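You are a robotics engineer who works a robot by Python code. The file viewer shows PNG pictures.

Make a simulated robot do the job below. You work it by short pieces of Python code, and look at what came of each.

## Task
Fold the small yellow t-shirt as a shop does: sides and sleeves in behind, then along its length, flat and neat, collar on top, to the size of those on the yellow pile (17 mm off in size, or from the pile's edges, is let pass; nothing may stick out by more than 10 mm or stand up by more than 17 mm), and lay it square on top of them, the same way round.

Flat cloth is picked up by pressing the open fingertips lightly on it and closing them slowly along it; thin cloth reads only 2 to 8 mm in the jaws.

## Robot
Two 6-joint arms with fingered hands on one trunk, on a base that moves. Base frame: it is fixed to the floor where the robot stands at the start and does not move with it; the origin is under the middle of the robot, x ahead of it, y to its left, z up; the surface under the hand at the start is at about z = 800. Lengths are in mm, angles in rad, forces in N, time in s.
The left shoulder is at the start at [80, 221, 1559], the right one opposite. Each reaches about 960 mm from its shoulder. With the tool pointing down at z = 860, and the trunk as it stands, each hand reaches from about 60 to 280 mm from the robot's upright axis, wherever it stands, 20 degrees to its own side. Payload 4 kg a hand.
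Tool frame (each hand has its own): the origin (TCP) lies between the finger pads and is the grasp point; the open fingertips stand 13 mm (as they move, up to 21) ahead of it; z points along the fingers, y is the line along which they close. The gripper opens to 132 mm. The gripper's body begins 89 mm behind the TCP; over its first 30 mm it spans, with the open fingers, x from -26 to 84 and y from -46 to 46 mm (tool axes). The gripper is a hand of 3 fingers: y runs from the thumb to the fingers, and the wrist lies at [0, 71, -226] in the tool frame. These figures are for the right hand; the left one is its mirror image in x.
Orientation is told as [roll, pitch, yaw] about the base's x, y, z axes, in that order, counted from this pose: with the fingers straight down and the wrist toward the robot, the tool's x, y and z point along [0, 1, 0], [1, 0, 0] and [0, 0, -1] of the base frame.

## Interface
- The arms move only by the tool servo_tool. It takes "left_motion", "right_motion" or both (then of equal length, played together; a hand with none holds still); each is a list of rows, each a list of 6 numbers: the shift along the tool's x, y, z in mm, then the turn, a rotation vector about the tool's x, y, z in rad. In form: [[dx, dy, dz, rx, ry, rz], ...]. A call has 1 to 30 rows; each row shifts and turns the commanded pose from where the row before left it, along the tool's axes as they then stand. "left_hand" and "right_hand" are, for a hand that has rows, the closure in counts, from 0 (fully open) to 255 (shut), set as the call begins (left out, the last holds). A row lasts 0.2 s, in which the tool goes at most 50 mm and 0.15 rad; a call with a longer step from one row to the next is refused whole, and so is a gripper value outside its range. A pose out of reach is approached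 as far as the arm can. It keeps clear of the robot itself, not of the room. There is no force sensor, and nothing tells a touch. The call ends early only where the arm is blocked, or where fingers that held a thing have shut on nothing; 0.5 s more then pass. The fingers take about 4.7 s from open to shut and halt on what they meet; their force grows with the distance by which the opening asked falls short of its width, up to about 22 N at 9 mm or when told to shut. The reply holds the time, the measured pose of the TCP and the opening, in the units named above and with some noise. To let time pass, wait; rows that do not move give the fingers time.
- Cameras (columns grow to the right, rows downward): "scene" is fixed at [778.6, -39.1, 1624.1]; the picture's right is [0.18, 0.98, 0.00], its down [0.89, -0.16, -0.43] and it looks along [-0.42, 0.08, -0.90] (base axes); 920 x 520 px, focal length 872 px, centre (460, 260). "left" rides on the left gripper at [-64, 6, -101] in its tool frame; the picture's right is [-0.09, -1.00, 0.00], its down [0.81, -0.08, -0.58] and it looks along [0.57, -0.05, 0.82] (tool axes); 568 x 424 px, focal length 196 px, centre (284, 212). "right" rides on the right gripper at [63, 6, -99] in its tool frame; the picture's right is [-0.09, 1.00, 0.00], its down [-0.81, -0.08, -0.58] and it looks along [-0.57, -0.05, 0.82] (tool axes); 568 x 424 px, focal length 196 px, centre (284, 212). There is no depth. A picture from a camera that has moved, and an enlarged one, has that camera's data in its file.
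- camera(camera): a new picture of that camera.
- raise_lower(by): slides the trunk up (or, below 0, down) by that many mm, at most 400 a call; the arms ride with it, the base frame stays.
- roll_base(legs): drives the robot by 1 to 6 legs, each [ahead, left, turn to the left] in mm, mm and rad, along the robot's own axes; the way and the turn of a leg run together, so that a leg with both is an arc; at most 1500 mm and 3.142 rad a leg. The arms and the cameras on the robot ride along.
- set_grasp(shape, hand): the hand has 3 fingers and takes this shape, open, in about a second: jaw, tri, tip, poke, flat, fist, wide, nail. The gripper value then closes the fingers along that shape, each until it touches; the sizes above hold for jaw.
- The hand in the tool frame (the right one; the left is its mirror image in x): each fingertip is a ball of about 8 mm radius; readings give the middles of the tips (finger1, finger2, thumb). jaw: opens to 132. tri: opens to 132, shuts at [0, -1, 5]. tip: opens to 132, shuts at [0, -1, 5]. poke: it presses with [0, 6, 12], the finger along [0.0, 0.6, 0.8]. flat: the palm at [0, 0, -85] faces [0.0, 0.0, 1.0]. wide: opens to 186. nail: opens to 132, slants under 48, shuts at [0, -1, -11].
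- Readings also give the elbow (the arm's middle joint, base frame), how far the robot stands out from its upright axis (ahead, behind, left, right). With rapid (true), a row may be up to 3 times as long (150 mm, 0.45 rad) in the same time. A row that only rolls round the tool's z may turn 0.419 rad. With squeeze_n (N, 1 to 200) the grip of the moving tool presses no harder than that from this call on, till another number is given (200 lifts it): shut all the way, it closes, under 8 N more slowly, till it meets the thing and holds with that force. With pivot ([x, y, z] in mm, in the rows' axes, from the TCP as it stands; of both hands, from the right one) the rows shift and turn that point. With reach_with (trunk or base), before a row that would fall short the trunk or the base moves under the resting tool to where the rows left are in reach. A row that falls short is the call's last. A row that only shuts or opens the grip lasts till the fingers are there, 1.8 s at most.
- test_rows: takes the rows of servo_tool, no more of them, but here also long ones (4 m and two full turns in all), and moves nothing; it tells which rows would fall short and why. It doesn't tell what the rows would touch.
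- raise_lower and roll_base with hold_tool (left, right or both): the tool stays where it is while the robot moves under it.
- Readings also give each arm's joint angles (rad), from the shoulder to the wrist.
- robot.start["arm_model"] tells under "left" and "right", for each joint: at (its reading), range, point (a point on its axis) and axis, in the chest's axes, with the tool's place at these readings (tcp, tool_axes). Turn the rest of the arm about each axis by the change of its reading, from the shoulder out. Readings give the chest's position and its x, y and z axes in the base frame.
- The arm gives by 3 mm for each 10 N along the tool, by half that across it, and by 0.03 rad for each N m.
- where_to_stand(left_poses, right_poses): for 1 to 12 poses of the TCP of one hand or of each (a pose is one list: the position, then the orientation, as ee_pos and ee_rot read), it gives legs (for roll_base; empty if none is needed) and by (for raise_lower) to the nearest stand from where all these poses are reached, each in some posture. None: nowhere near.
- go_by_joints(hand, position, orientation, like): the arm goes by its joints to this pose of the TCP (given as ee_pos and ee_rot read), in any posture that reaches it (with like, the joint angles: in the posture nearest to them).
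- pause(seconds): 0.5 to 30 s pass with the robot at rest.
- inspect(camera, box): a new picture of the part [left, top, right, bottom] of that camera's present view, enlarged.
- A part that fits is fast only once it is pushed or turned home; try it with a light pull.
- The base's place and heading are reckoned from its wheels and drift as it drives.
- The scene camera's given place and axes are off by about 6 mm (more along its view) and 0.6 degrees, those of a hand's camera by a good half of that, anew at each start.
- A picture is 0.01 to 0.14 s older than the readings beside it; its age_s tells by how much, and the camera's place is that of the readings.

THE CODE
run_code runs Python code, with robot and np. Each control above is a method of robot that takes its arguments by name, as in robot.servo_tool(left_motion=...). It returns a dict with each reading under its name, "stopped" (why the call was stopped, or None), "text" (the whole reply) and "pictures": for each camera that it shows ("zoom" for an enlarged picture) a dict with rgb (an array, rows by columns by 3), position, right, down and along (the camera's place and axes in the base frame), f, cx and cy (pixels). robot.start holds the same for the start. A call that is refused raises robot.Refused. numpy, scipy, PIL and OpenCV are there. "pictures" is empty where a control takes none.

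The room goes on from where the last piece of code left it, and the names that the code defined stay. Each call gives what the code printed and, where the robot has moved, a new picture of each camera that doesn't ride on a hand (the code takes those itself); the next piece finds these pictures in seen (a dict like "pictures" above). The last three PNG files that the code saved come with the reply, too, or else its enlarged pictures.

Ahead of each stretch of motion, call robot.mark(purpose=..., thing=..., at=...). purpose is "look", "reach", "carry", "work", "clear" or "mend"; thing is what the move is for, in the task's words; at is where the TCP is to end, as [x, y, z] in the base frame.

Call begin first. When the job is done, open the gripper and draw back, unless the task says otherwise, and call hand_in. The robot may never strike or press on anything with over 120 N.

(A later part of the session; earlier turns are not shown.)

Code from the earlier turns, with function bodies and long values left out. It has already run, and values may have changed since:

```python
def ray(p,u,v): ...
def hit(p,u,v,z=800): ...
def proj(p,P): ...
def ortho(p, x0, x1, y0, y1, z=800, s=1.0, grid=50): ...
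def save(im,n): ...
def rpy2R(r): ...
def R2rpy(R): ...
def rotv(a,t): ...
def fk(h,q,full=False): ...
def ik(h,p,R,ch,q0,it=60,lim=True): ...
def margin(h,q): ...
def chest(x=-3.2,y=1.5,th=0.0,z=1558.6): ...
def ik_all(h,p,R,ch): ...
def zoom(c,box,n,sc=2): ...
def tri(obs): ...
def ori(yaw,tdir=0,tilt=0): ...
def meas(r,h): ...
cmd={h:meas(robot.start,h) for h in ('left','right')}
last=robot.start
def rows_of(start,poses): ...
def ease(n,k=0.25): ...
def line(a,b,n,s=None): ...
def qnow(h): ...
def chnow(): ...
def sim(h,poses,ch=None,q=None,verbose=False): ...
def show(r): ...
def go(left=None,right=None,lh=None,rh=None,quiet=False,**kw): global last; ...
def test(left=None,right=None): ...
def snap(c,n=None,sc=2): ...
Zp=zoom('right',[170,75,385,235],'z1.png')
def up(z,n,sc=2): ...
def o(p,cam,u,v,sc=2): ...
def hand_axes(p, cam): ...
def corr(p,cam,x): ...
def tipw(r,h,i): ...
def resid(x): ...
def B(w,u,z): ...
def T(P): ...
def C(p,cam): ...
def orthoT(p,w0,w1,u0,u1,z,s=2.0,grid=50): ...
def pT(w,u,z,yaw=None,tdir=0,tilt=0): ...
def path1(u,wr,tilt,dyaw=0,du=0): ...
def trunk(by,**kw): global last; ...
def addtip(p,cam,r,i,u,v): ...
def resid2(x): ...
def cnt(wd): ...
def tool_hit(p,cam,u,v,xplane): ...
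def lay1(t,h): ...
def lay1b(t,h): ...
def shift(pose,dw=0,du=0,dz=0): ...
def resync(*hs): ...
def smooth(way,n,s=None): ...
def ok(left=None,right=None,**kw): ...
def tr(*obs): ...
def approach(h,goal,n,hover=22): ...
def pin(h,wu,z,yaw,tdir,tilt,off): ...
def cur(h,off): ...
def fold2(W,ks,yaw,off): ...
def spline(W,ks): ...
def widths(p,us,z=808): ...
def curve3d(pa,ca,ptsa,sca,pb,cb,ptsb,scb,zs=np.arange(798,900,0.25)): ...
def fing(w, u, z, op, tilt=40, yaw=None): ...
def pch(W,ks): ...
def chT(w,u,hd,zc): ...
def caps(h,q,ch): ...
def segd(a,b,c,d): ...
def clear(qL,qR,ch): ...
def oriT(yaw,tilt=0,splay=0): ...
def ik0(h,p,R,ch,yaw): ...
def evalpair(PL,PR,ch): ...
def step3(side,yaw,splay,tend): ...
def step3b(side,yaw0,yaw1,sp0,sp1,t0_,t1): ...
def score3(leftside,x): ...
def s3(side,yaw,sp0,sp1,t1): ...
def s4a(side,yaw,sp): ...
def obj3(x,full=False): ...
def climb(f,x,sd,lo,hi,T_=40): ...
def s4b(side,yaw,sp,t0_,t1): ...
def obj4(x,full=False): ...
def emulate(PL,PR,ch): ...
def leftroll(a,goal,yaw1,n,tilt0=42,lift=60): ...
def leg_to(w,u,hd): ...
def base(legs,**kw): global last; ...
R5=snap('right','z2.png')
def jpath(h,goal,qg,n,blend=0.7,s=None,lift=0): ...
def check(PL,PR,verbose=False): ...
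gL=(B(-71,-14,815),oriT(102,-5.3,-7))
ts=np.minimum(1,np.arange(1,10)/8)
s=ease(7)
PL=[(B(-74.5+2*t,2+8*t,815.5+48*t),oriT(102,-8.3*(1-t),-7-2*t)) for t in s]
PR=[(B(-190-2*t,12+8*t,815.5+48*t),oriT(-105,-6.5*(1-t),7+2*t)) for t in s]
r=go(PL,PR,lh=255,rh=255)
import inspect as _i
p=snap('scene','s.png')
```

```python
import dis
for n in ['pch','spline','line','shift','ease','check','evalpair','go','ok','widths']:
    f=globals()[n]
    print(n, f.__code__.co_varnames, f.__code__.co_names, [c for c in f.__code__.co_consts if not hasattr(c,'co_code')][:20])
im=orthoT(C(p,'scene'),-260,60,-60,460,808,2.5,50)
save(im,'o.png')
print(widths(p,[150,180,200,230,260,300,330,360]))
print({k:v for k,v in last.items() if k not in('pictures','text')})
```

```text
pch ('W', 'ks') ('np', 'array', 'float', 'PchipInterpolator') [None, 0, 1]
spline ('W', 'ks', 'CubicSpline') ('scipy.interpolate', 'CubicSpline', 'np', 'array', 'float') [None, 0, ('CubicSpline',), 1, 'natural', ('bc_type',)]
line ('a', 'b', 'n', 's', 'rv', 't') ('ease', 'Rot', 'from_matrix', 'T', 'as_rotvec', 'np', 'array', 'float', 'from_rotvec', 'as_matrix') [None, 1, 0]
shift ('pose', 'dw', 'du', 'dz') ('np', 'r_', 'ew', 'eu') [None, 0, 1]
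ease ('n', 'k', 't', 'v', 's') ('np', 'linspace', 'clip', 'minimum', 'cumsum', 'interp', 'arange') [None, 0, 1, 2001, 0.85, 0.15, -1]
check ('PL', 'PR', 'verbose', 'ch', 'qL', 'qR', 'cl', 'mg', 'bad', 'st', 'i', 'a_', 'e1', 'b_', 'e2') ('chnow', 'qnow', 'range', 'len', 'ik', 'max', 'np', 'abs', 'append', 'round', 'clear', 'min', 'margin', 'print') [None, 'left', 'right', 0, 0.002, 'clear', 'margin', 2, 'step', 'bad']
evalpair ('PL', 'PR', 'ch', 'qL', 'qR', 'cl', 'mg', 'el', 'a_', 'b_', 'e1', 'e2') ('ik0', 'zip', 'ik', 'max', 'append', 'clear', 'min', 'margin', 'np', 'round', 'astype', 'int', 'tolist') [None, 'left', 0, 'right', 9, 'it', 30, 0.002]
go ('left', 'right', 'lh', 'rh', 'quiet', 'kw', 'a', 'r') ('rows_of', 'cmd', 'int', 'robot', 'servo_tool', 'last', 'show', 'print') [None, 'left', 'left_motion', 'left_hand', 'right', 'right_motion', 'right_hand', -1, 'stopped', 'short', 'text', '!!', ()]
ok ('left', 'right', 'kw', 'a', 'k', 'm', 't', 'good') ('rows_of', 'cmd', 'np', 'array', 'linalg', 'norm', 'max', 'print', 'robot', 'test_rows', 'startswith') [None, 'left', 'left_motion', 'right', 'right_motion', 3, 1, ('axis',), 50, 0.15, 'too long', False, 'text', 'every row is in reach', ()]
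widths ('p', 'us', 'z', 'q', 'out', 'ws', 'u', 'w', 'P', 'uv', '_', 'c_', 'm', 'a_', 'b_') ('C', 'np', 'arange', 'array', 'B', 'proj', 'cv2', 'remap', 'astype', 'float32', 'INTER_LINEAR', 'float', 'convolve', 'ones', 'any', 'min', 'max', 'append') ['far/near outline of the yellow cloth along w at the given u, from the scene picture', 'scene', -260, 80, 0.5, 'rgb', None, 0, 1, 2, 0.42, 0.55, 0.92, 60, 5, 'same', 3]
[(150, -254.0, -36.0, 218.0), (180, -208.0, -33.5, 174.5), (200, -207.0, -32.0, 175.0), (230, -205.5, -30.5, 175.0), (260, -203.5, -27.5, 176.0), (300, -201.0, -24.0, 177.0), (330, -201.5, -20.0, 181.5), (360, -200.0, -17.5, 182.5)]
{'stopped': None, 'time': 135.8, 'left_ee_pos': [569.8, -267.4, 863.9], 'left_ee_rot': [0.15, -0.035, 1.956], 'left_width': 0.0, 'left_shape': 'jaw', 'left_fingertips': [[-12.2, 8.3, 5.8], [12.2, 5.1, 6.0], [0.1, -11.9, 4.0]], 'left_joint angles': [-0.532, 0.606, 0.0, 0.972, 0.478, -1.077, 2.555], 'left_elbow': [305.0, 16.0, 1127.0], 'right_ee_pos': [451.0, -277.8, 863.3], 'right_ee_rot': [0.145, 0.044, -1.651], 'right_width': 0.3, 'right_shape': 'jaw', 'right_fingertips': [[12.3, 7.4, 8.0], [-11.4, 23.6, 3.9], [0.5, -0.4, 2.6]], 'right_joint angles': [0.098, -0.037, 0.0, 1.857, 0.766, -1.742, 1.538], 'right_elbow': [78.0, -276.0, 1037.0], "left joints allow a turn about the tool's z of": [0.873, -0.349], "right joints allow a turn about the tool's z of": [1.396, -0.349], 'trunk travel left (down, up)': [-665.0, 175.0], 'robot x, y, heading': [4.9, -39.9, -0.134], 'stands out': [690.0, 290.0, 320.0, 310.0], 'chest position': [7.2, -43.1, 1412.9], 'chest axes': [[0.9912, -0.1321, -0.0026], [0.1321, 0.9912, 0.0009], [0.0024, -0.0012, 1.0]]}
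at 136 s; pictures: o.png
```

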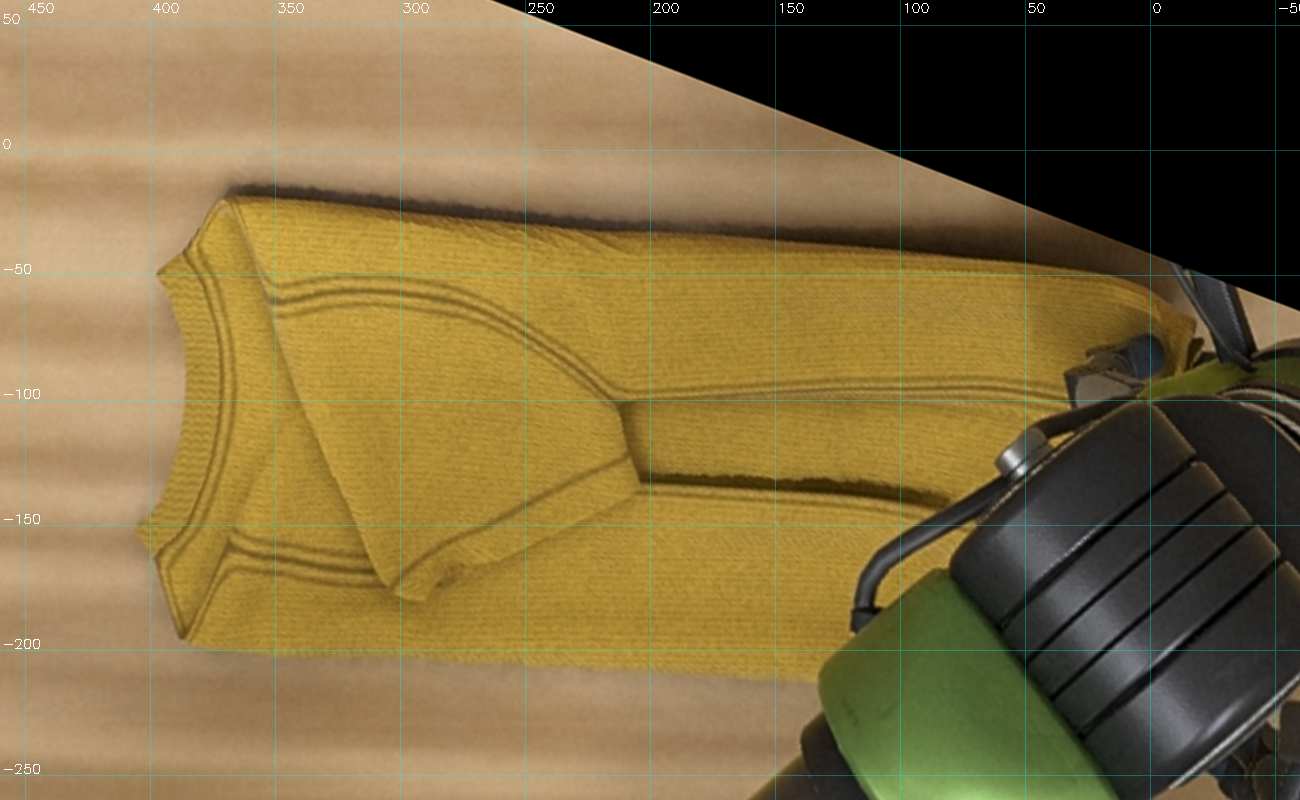

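```python
from scipy.interpolate import PchipInterpolator, CubicSpline
print(T(np.array([778.6,-39.1,1624.1])))
# columns: uL,wL,uR,wR,z,tiltL,tiltR,splay
def fw(a,z,tl,tr_,sp,half):
    wc=-132.2+(a-15)*(23.5/345)
    return [a-4.3,wc+half,a+4.3,wc-half,z,tl,tr_,sp]
W=np.array([[10,-72.5,20,-192,863.5,0,0,9],
   fw(62,918,5,3,9,60.2),fw(120,970,13,7,9,60.6),fw(180,994,22,12,9.5,61),fw(228,970,29,16,10,61.3),fw(280,921,36,19,10,61.6),fw(320,881,40,21,10,62)])
d=np.r_[0,np.cumsum(np.hypot(np.diff(W[:,0]),np.diff(W[:,4])))]
cs=CubicSpline(d/d[-1],W,bc_type='natural')
def poses(X):
    PL=[(B(x[1],x[0],x[4]),oriT(102,x[5],-x[7])) for x in X]
    PR=[(B(x[3],x[2],x[4]),oriT(-105,x[6],x[7])) for x in X]
    return PL,PR
s=ease(24)
X=cs(s)
print(np.round(X,1))
PL,PR=poses(X)
print(check(PL,PR,True)); print(ok(PL,PR))
# also the last bit
X2=np.array([np.array(fw(320,881,40,21,10,62))*(1-t)+np.array(fw(362,838,42,22,10,62))*t for t in np.linspace(0.2,1,5)])
PL2,PR2=poses(X2)
print(check(PL+PL2,PR+PR2,True)); print(ok(PL+PL2,PR+PR2))
```

```text
[ 173.26  196.15 1624.1 ]
[[  13.   -72.3   22.9 -191.8  867.1    0.3    0.2    9. ]
 [  18.   -71.9   27.7 -191.5  872.9    0.8    0.5    9. ]
 [  24.9  -71.3   34.3 -191.1  881.1    1.5    0.9    9. ]
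 [  33.8  -70.6   42.9 -190.6  891.4    2.4    1.5    9. ]
 [  44.7  -69.8   53.5 -190.   903.8    3.5    2.2    9. ]
 [  57.8  -68.8   66.4 -189.2  918.1    5.     3.     9. ]
 [  72.2  -67.7   80.6 -188.3  932.9    6.8    3.9    9. ]
 [  87.2  -66.6   95.7 -187.4  947.1    8.9    4.9    9. ]
 [ 103.4  -65.4  112.  -186.4  960.7   11.2    6.1    9. ]
 [ 121.   -64.1  129.6 -185.3  973.7   13.8    7.4    9. ]
 [ 140.1  -62.6  148.7 -184.1  985.3   16.7    9.     9.2]
 [ 159.9  -61.1  168.6 -182.9  992.7   19.6   10.6    9.3]
 [ 179.9  -59.6  188.5 -181.7  993.5   22.6   12.4    9.5]
 [ 199.3  -58.2  207.9 -180.5  986.5   25.5   14.     9.8]
 [ 217.7  -56.8  226.3 -179.4  974.7   28.1   15.5   10. ]
 [ 234.6  -55.6  243.2 -178.3  960.9   30.6   16.8   10. ]
 [ 250.1  -54.5  258.7 -177.3  946.7   32.7   17.7   10.1]
 [ 264.8  -53.4  273.4 -176.4  932.1   34.7   18.5   10. ]
 [ 278.3  -52.3  286.9 -175.6  918.4   36.3   19.1   10. ]
 [ 289.9  -51.5  298.5 -174.9  906.7   37.5   19.7   10. ]
 [ 299.5  -50.7  308.1 -174.4  897.1   38.5   20.2   10. ]
 [ 307.   -50.1  315.6 -173.9  889.6   39.2   20.6   10. ]
 [ 312.4  -49.7  321.  -173.6  884.3   39.7   20.8   10. ]
 [ 315.7  -49.4  324.3 -173.4  881.    40.    21.    10. ]]
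clear [21, 21, 22, 22, 22, 23, 23, 24, 25, 26, 27, 29, 30, 32, 34, 35, 37, 38, 39, 39, 40, 41, 41, 41] margin 0.19 step 0.09 bad []
None
True
clear [21, 21, 22, 22, 22, 23, 23, 24, 25, 26, 27, 29, 30, 32, 34, 35, 37, 38, 39, 39, 40, 41, 41, 41, 41, 42, 42, 42, 40] margin 0.19 step 0.09 bad []
None
True
at 136 s; pictures: scene
```

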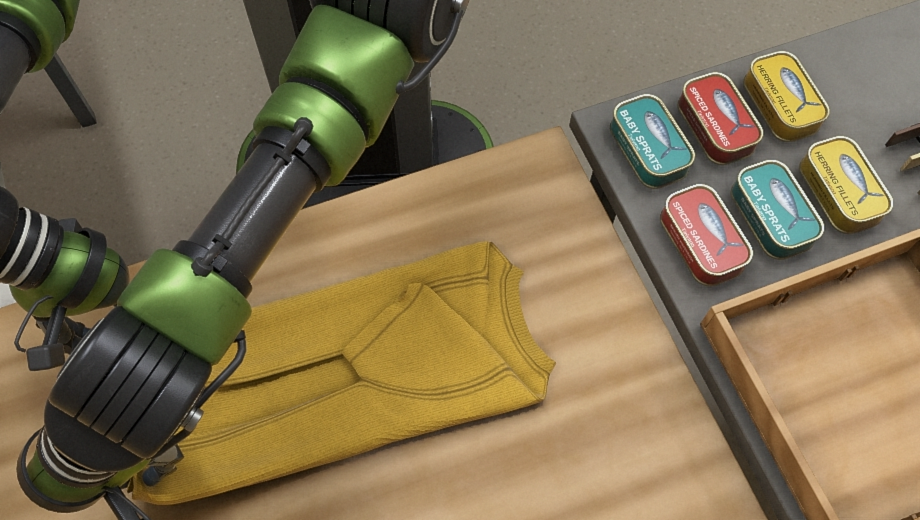

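```python
robot.mark(purpose='work',thing='small yellow t-shirt: fold along its length',at=[float(x) for x in PL[-1][0]])
r=go(PL,PR)
p=snap('scene','s.png'); pl=snap('left','l.png'); pr=snap('right','r.png')
```

```text
left pos [538.8  37.5 881. ] err [ 0.54 -1.63  0.  ] rot err [0.003, 0.0, 0.004] w 0.0 q [ 0.3   0.1   1.48  1.38 -1.56  1.86]
right pos [415.6  25.7 880.9] err [ 0.9   0.06 -0.1 ] rot err [-0.003, 0.001, -0.004] w 0.1 q [-0.92  0.13  1.74  0.09 -1.43  2.33]
t 142.1 stopped None chest [6.6, -40.4, 1412.9] base [4.9, -39.9, -0.134]
at 142 s; pictures: scene, s.png, l.png, r.png
```

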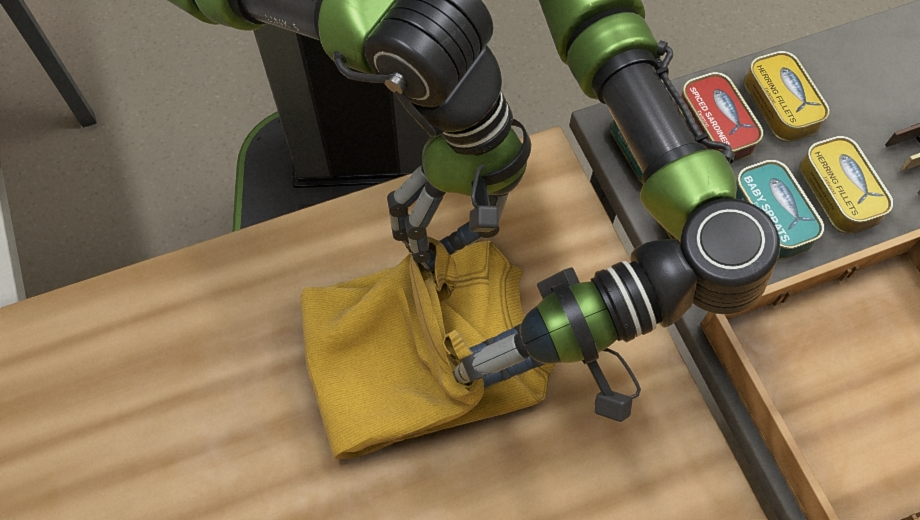

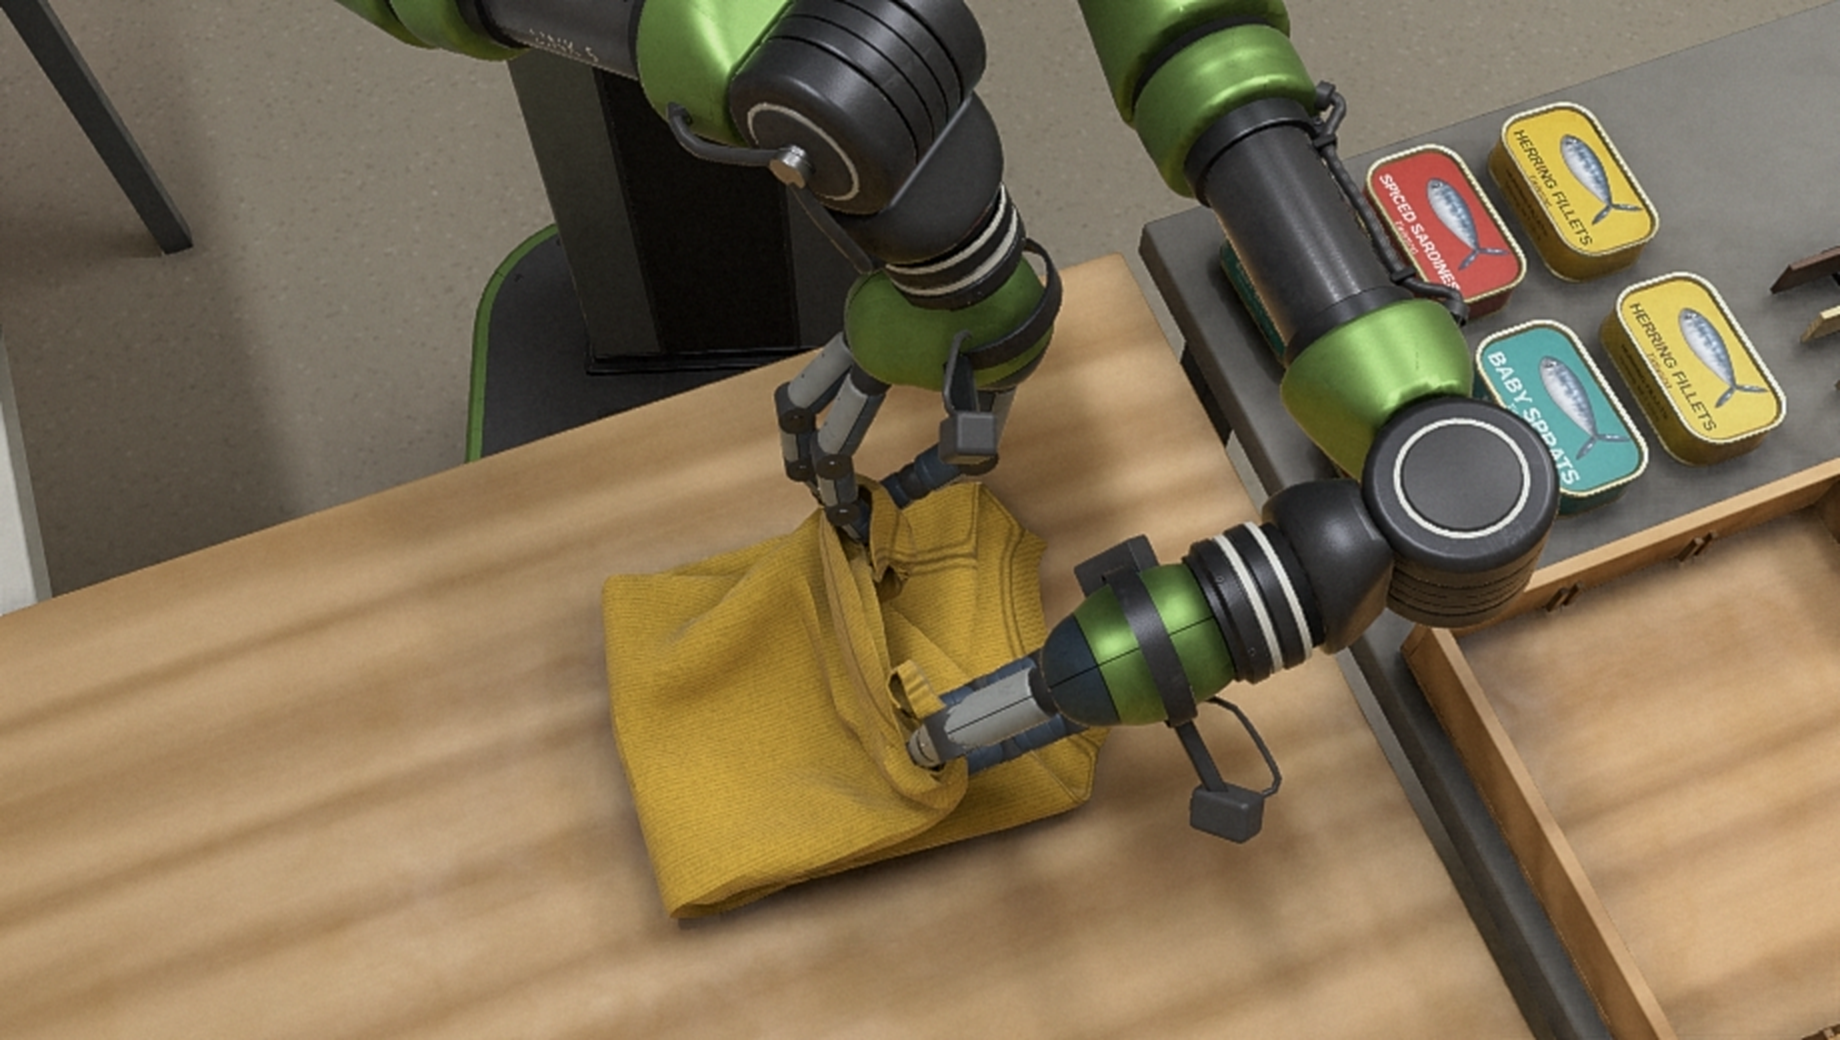

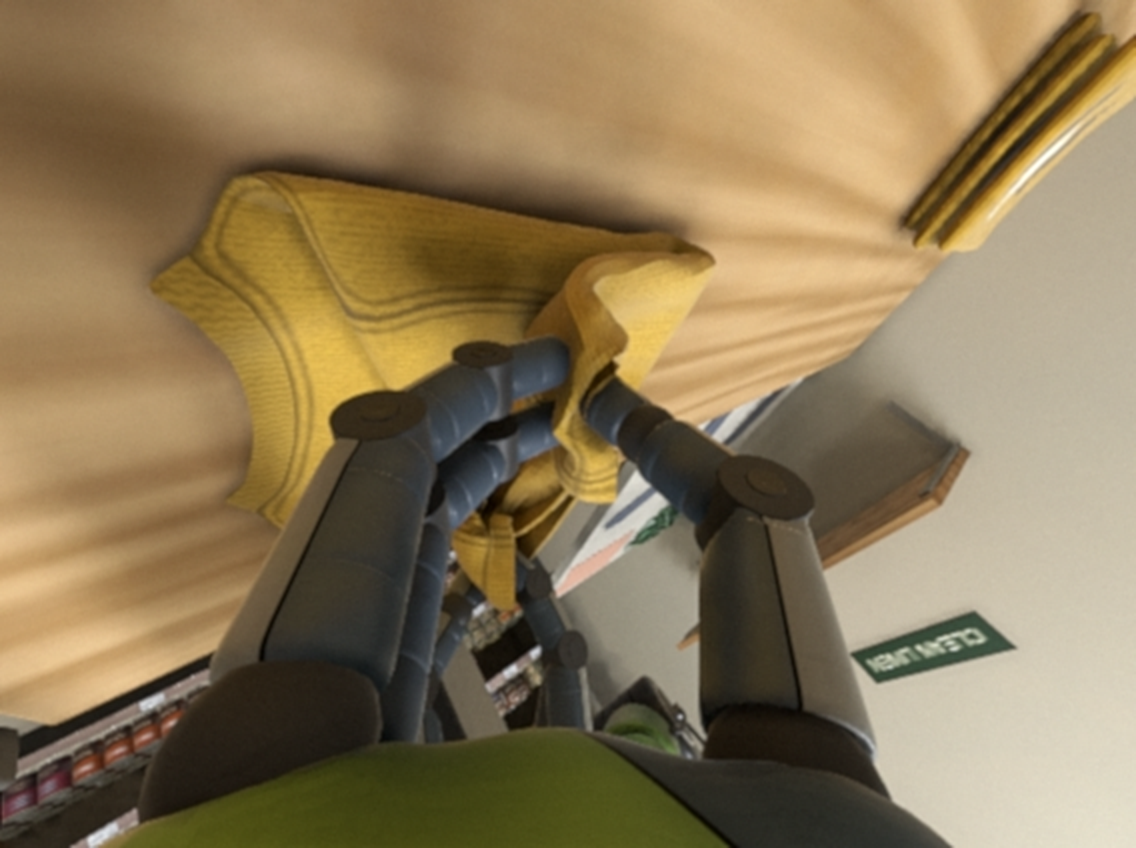

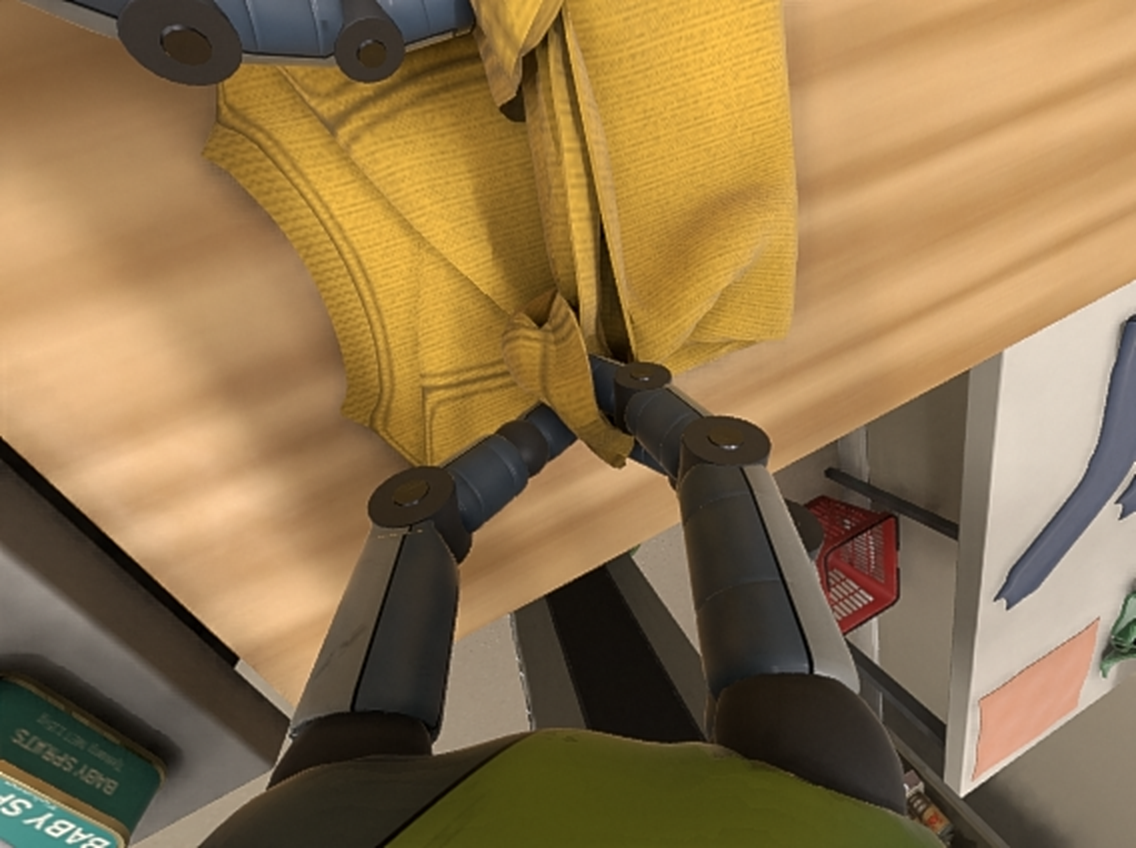

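```python
z=zoom('scene',[280,190,580,480],'z.png',1)
im=orthoT(C(z,'scene'),-240,20,130,430,815,4,25)
save(im,'o.png')
z2=zoom('right',[150,0,420,260],'z2.png',1)
```

```text
at 142 s; pictures: z.png, o.png, z2.png
```

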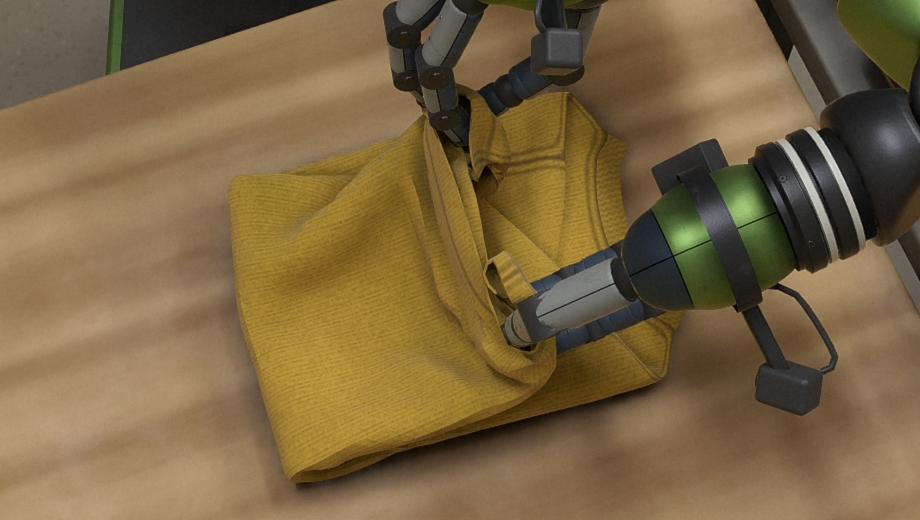

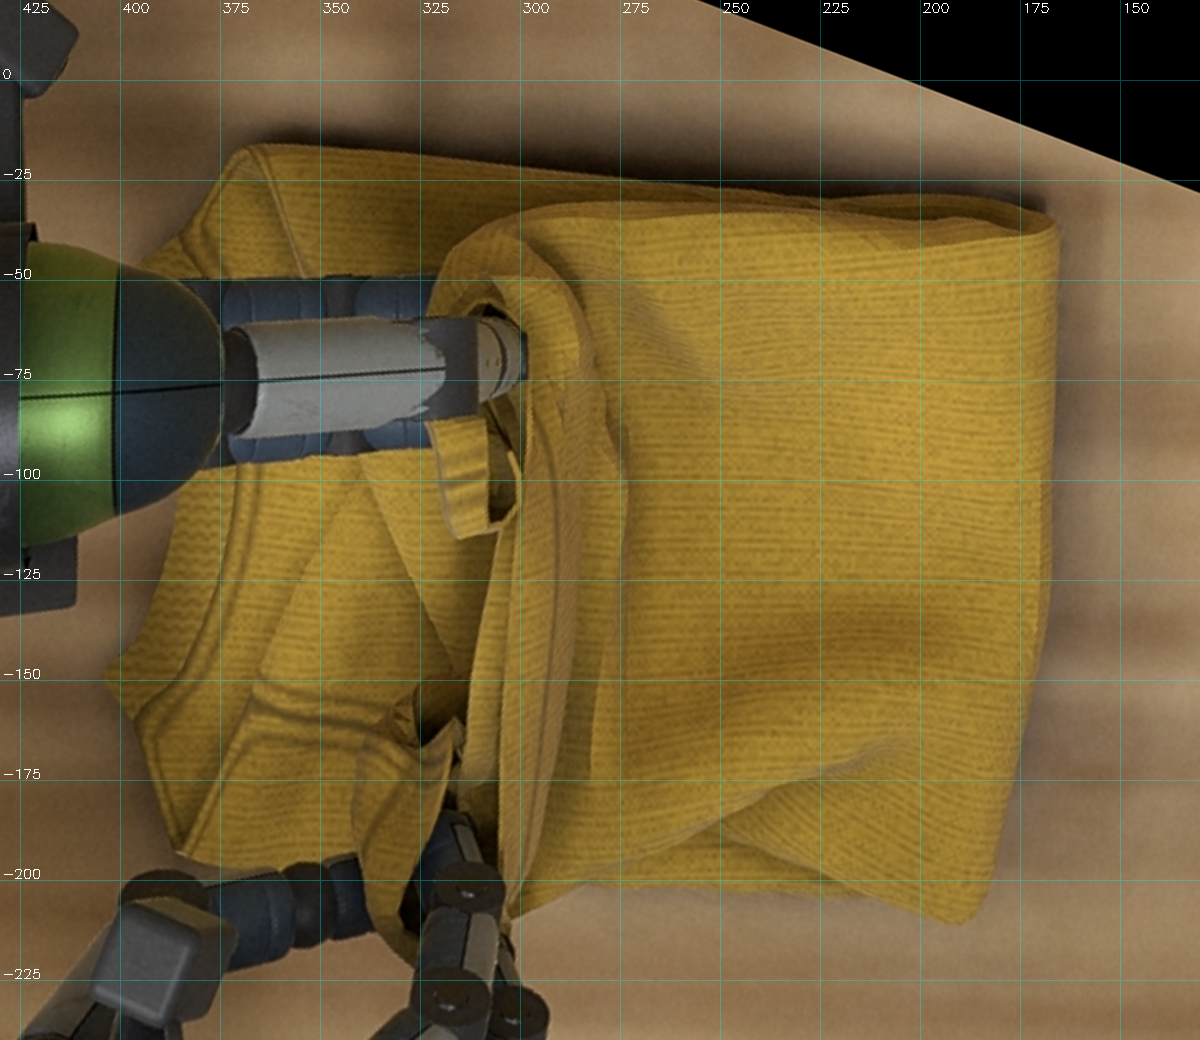

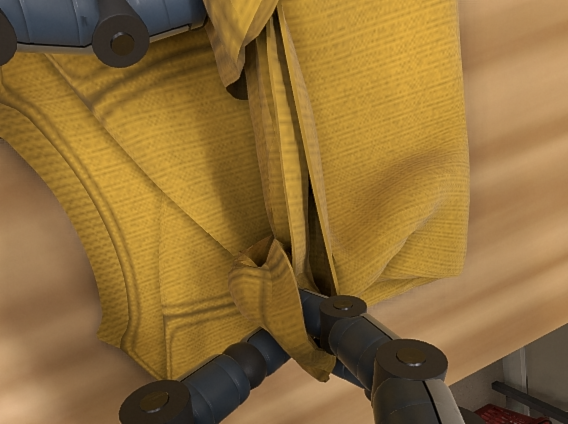

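```python
za=zoom('scene',[380,220,500,330],'za.png',1)
zb=zoom('left',[200,100,380,330],'zb.png',2)
zc=zoom('right',[220,60,410,250],'zc.png',2)
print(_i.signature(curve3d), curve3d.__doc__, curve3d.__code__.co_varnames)
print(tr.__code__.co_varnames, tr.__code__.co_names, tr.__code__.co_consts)
for q,n in((za,'scene'),(zb,'left'),(zc,'right')): print(q['rgb'].shape,T(np.array(q['position'])))
```

```text
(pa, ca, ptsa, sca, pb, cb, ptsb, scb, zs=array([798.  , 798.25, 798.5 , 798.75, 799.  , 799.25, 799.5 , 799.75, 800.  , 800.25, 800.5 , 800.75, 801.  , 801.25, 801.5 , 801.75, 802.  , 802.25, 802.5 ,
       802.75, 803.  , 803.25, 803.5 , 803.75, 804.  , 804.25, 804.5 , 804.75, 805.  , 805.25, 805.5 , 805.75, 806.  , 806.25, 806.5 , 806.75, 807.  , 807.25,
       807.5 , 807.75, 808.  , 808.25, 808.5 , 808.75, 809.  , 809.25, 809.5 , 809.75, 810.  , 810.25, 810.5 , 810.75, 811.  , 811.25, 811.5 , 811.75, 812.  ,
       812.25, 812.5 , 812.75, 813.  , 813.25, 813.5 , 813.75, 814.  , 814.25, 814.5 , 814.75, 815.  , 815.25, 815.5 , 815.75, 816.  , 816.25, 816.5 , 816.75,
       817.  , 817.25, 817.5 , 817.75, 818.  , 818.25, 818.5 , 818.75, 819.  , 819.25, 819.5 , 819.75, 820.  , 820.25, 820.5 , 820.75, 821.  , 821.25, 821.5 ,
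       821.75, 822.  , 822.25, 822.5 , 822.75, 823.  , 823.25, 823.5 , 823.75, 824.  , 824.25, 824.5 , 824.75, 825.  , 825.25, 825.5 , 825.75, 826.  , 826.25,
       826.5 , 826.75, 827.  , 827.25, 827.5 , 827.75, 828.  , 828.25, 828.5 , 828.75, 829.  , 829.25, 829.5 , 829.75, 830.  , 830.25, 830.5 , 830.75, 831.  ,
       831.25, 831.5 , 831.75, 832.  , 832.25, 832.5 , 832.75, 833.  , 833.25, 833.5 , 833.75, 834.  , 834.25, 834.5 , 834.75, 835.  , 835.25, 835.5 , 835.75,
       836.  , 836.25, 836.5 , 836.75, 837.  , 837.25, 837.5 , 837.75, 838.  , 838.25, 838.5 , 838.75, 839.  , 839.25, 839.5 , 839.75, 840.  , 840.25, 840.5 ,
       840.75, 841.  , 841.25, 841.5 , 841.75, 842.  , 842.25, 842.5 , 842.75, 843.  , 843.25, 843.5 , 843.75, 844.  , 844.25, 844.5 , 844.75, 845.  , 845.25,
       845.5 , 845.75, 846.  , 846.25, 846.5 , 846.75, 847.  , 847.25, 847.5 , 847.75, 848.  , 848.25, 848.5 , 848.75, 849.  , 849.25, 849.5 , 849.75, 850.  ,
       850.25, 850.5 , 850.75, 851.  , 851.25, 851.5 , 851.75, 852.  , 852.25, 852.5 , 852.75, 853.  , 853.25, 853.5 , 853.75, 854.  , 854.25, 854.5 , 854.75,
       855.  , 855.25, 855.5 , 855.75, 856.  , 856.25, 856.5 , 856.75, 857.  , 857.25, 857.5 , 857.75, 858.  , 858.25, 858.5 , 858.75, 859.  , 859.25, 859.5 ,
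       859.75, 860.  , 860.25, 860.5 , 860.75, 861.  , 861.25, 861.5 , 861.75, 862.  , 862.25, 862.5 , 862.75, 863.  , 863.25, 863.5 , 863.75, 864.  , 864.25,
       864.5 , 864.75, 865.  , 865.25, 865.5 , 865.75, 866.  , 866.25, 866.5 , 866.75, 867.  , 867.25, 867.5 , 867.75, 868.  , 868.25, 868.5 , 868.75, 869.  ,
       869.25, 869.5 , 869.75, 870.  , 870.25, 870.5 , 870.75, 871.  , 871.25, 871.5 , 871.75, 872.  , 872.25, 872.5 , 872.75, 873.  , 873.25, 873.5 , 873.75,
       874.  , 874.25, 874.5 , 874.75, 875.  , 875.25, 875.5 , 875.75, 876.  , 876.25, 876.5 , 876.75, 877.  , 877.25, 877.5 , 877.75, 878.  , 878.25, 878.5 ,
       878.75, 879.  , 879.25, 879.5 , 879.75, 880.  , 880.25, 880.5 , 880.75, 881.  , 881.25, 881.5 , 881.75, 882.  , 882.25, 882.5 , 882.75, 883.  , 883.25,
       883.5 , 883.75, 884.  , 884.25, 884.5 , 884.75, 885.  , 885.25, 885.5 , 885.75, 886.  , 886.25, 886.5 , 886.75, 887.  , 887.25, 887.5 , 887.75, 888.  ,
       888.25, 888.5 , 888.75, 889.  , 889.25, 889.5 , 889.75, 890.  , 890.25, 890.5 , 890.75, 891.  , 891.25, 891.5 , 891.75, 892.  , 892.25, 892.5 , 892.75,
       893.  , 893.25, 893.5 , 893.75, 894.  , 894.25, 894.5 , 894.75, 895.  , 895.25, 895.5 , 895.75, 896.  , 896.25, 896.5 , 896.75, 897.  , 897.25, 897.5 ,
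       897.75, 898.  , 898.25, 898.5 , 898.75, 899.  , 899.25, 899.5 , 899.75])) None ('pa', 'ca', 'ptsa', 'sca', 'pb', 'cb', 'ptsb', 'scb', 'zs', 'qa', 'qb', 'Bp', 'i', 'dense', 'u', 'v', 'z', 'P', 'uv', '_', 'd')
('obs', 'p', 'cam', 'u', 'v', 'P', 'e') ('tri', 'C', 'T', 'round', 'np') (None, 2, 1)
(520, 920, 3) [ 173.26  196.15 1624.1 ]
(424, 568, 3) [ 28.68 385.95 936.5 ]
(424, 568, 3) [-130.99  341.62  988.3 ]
at 142 s; pictures: za.png, zb.png, zc.png
```

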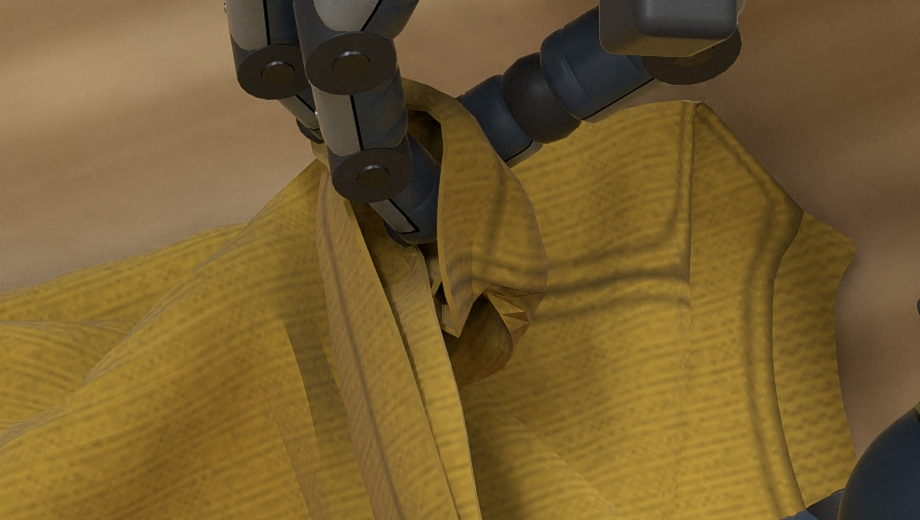

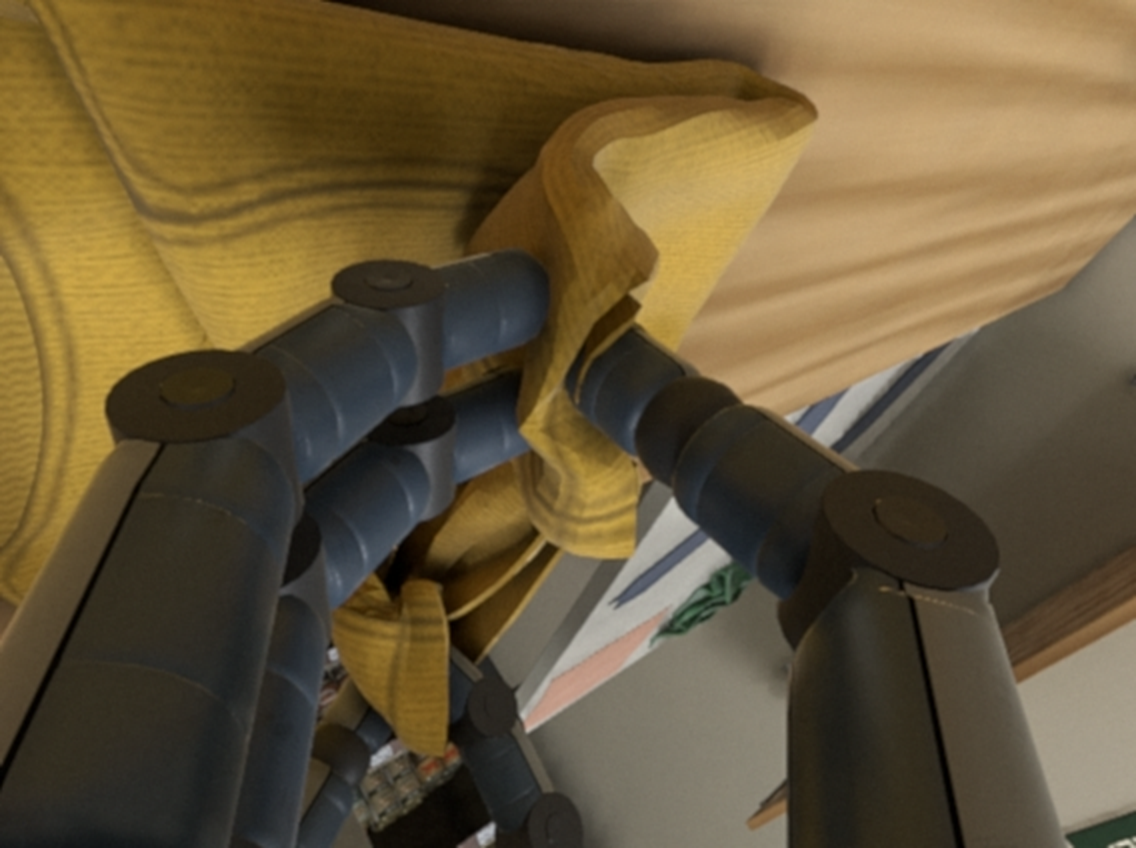

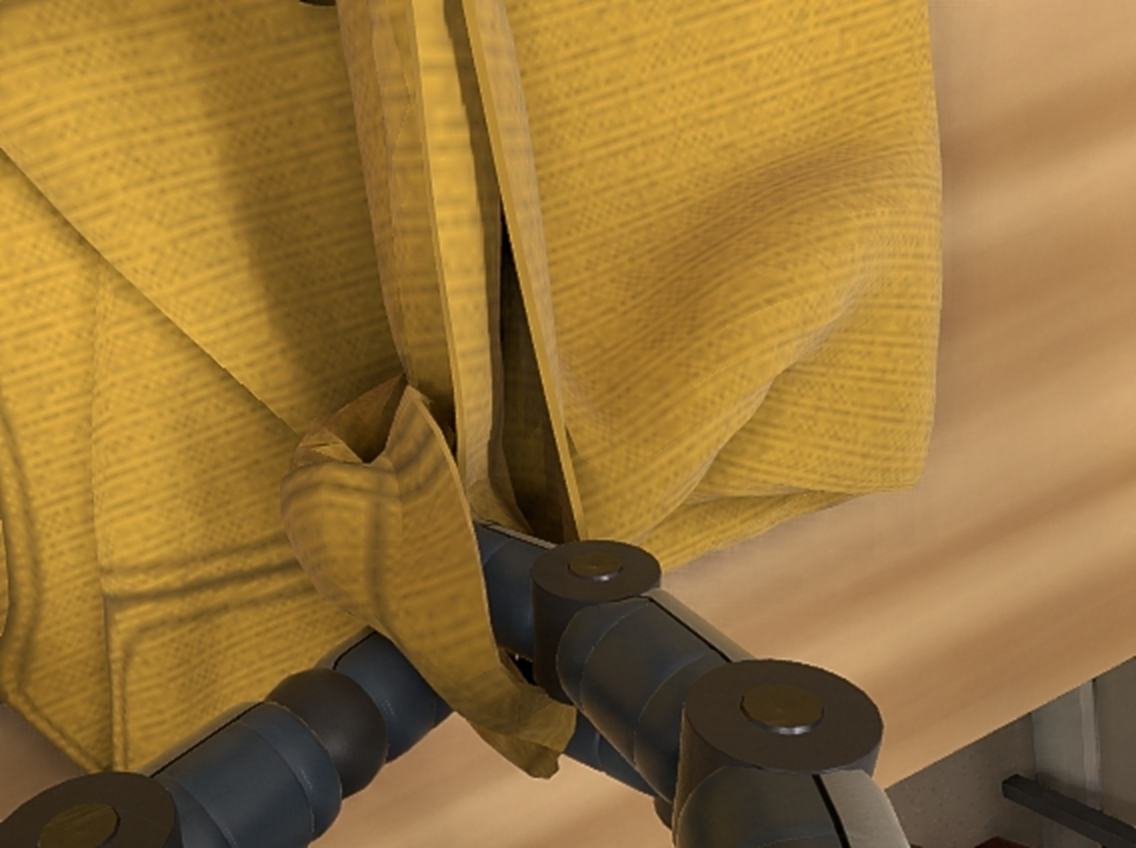

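```python
curve3d(za,'scene',[(356,212),(375,265),(395,330),(420,400),(440,470),(454,518)],1,zc,'right',[(465,0),(490,130),(520,270),(550,400),(580,540)],2,np.arange(820,910,0.25))
# flap hem tip
print(tr((za,'scene',2*459,2*335),(zc,'right',408,385)))
print(last['right_fingertips'],last['left_fingertips'])
for h in('left','right'):
    P0,R0=cmd[h]
    print(h,[np.round(T(P0+R0@np.array(t)),1) for t in last[h+'_fingertips']])
```

```text
[-163.3  297.4  884. ] 0.1
[-150.6  296.8  885. ] 0.2
[-136.2  295.7  884.8] 0.2
[-120.  295.  886.] 0.2
[-104.9  293.5  886. ] 0.3
[-96.9 293.3 880. ] 14.2
(array([-137.1,  309.4,  868.8]), array([0.2, 0.2]))
[[12.3, 7.4, 8.0], [-11.4, 23.6, 3.9], [0.5, -0.4, 2.6]] [[-11.4, 6.1, 5.3], [12.3, 4.1, 5.9], [0.1, -11.9, 4.0]]
left [array([-40.6, 317.6, 870.3]), array([-63.1, 314.5, 877.3]), array([-47.8, 304. , 885.2])]
right [array([-162.2,  312.5,  879. ]), array([-189.6,  303.3,  881.8]), array([-172.4,  323.7,  878.6])]
at 142 s; pictures: none, as the robot has not moved
```

```python
import os,glob
print(os.getcwd(), sorted(glob.glob('*.png'),key=os.path.getmtime))
pics={}
for k,v in list(globals().items()):
    if isinstance(v,dict) and 'rgb' in v and 'position' in v:
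        pics[k]=v
        print(k,v['rgb'].shape,np.round(T(np.array(v['position']))),round(v['f']))
```

```text
/workdir/runs/start0 ['left0.png', 'right0.png', 'scene0.png', 'o_left.png', 'o_right.png', 'o_scene.png', 'z0.png', 'o2.png', 'o3.png', 'l1.png', 'r1.png', 'z3.png', 'o1.png', 'z1.png', 's.png', 'l.png', 'r.png', 'z.png', 'o.png', 'z2.png', 'za.png', 'zb.png', 'zc.png']
c (424, 568, 3) [ -17.  109. 1040.] 1173
p (520, 920, 3) [ 173.  196. 1624.] 872
z1 (424, 568, 3) [ -17.  109. 1040.] 756
z2 (424, 568, 3) [-131.  342.  988.] 320
z3 (520, 920, 3) [ 173.  196. 1624.] 2833
z (520, 920, 3) [ 173.  196. 1624.] 1563
zc (424, 568, 3) [-131.  342.  988.] 438
q (424, 568, 3) [-131.  342.  988.] 438
a (424, 568, 3) [  38.  420. 1043.] 693
b (424, 568, 3) [ -17.  109. 1040.] 1173
L_ (424, 568, 3) [  38.  420. 1043.] 196
R_ (424, 568, 3) [ -17.  109. 1040.] 196
S_ (520, 920, 3) [ 173.  196. 1624.] 872
R1 (424, 568, 3) [  12. -233. 1168.] 196
L1 (424, 568, 3) [  75.  460. 1153.] 196
Zp (424, 568, 3) [  12. -233. 1168.] 518
Zh (520, 920, 3) [ 173.  196. 1624.] 4120
Zl (424, 568, 3) [  75.  460. 1153.] 1173
Zs (424, 568, 3) [  75.  460. 1153.] 359
Zc (424, 568, 3) [  -2.  -85. 1042.] 928
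S1 (520, 920, 3) [ 173.  196. 1624.] 872
Zh2 (424, 568, 3) [  12. -233. 1168.] 1185
R2 (424, 568, 3) [ 86. -42. 966.] 196
L2 (424, 568, 3) [ 81. 470. 968.] 196
za (520, 920, 3) [ 173.  196. 1624.] 4120
zb (424, 568, 3) [ 29. 386. 936.] 362
zs (520, 920, 3) [ 173.  196. 1624.] 2266
z0 (424, 568, 3) [ 90. -37. 940.] 1155
S2 (520, 920, 3) [ 173.  196. 1624.] 872
R3 (424, 568, 3) [  -2.  -85. 1042.] 196
L3 (424, 568, 3) [  35.  383. 1060.] 196
S3 (520, 920, 3) [ 173.  196. 1624.] 872
Za (424, 568, 3) [  35.  383. 1060.] 520
Zb (424, 568, 3) [  -2.  -85. 1042.] 506
Zd (520, 920, 3) [ 173.  196. 1624.] 3486
S4 (520, 920, 3) [ 173.  196. 1624.] 872
Ze (520, 920, 3) [ 173.  196. 1624.] 2060
Zf (424, 568, 3) [-260.  367.  938.] 362
Zg (520, 920, 3) [ 173.  196. 1624.] 2358
Zi (424, 568, 3) [-260.  367.  938.] 1155
qL1 (424, 568, 3) [  77.  459. 1155.] 196
qL3 (424, 568, 3) [  37.  383. 1062.] 196
qS (520, 920, 3) [ 175.  204. 1625.] 872
pl (424, 568, 3) [ 29. 386. 936.] 196
pr (424, 568, 3) [-131.  342.  988.] 196
S5 (520, 920, 3) [ 173.  196. 1624.] 872
L5 (424, 568, 3) [-265.  287.  989.] 196
R5 (424, 568, 3) [-252. -157.  982.] 196
Zs5 (520, 920, 3) [ 173.  196. 1624.] 3486
Zl5 (424, 568, 3) [-265.  287.  989.] 832
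L6 (424, 568, 3) [ -1.  14. 978.] 196
R6 (424, 568, 3) [-152.  -41.  989.] 196
at 142 s; pictures: none, as the robot has not moved
```

```python
save(orthoT(C(Zp,'right'),-60,200,-450,-160,853,3.5,25),'o1.png')
import cv2
save(cv2.resize(Zp['rgb'],None,fx=2,fy=2,interpolation=cv2.INTER_CUBIC),'o2.png')
save(cv2.resize(R5['rgb'],None,fx=2,fy=2,interpolation=cv2.INTER_CUBIC),'o3.png')
```

```text
at 142 s; pictures: o1.png, o2.png, o3.png
```

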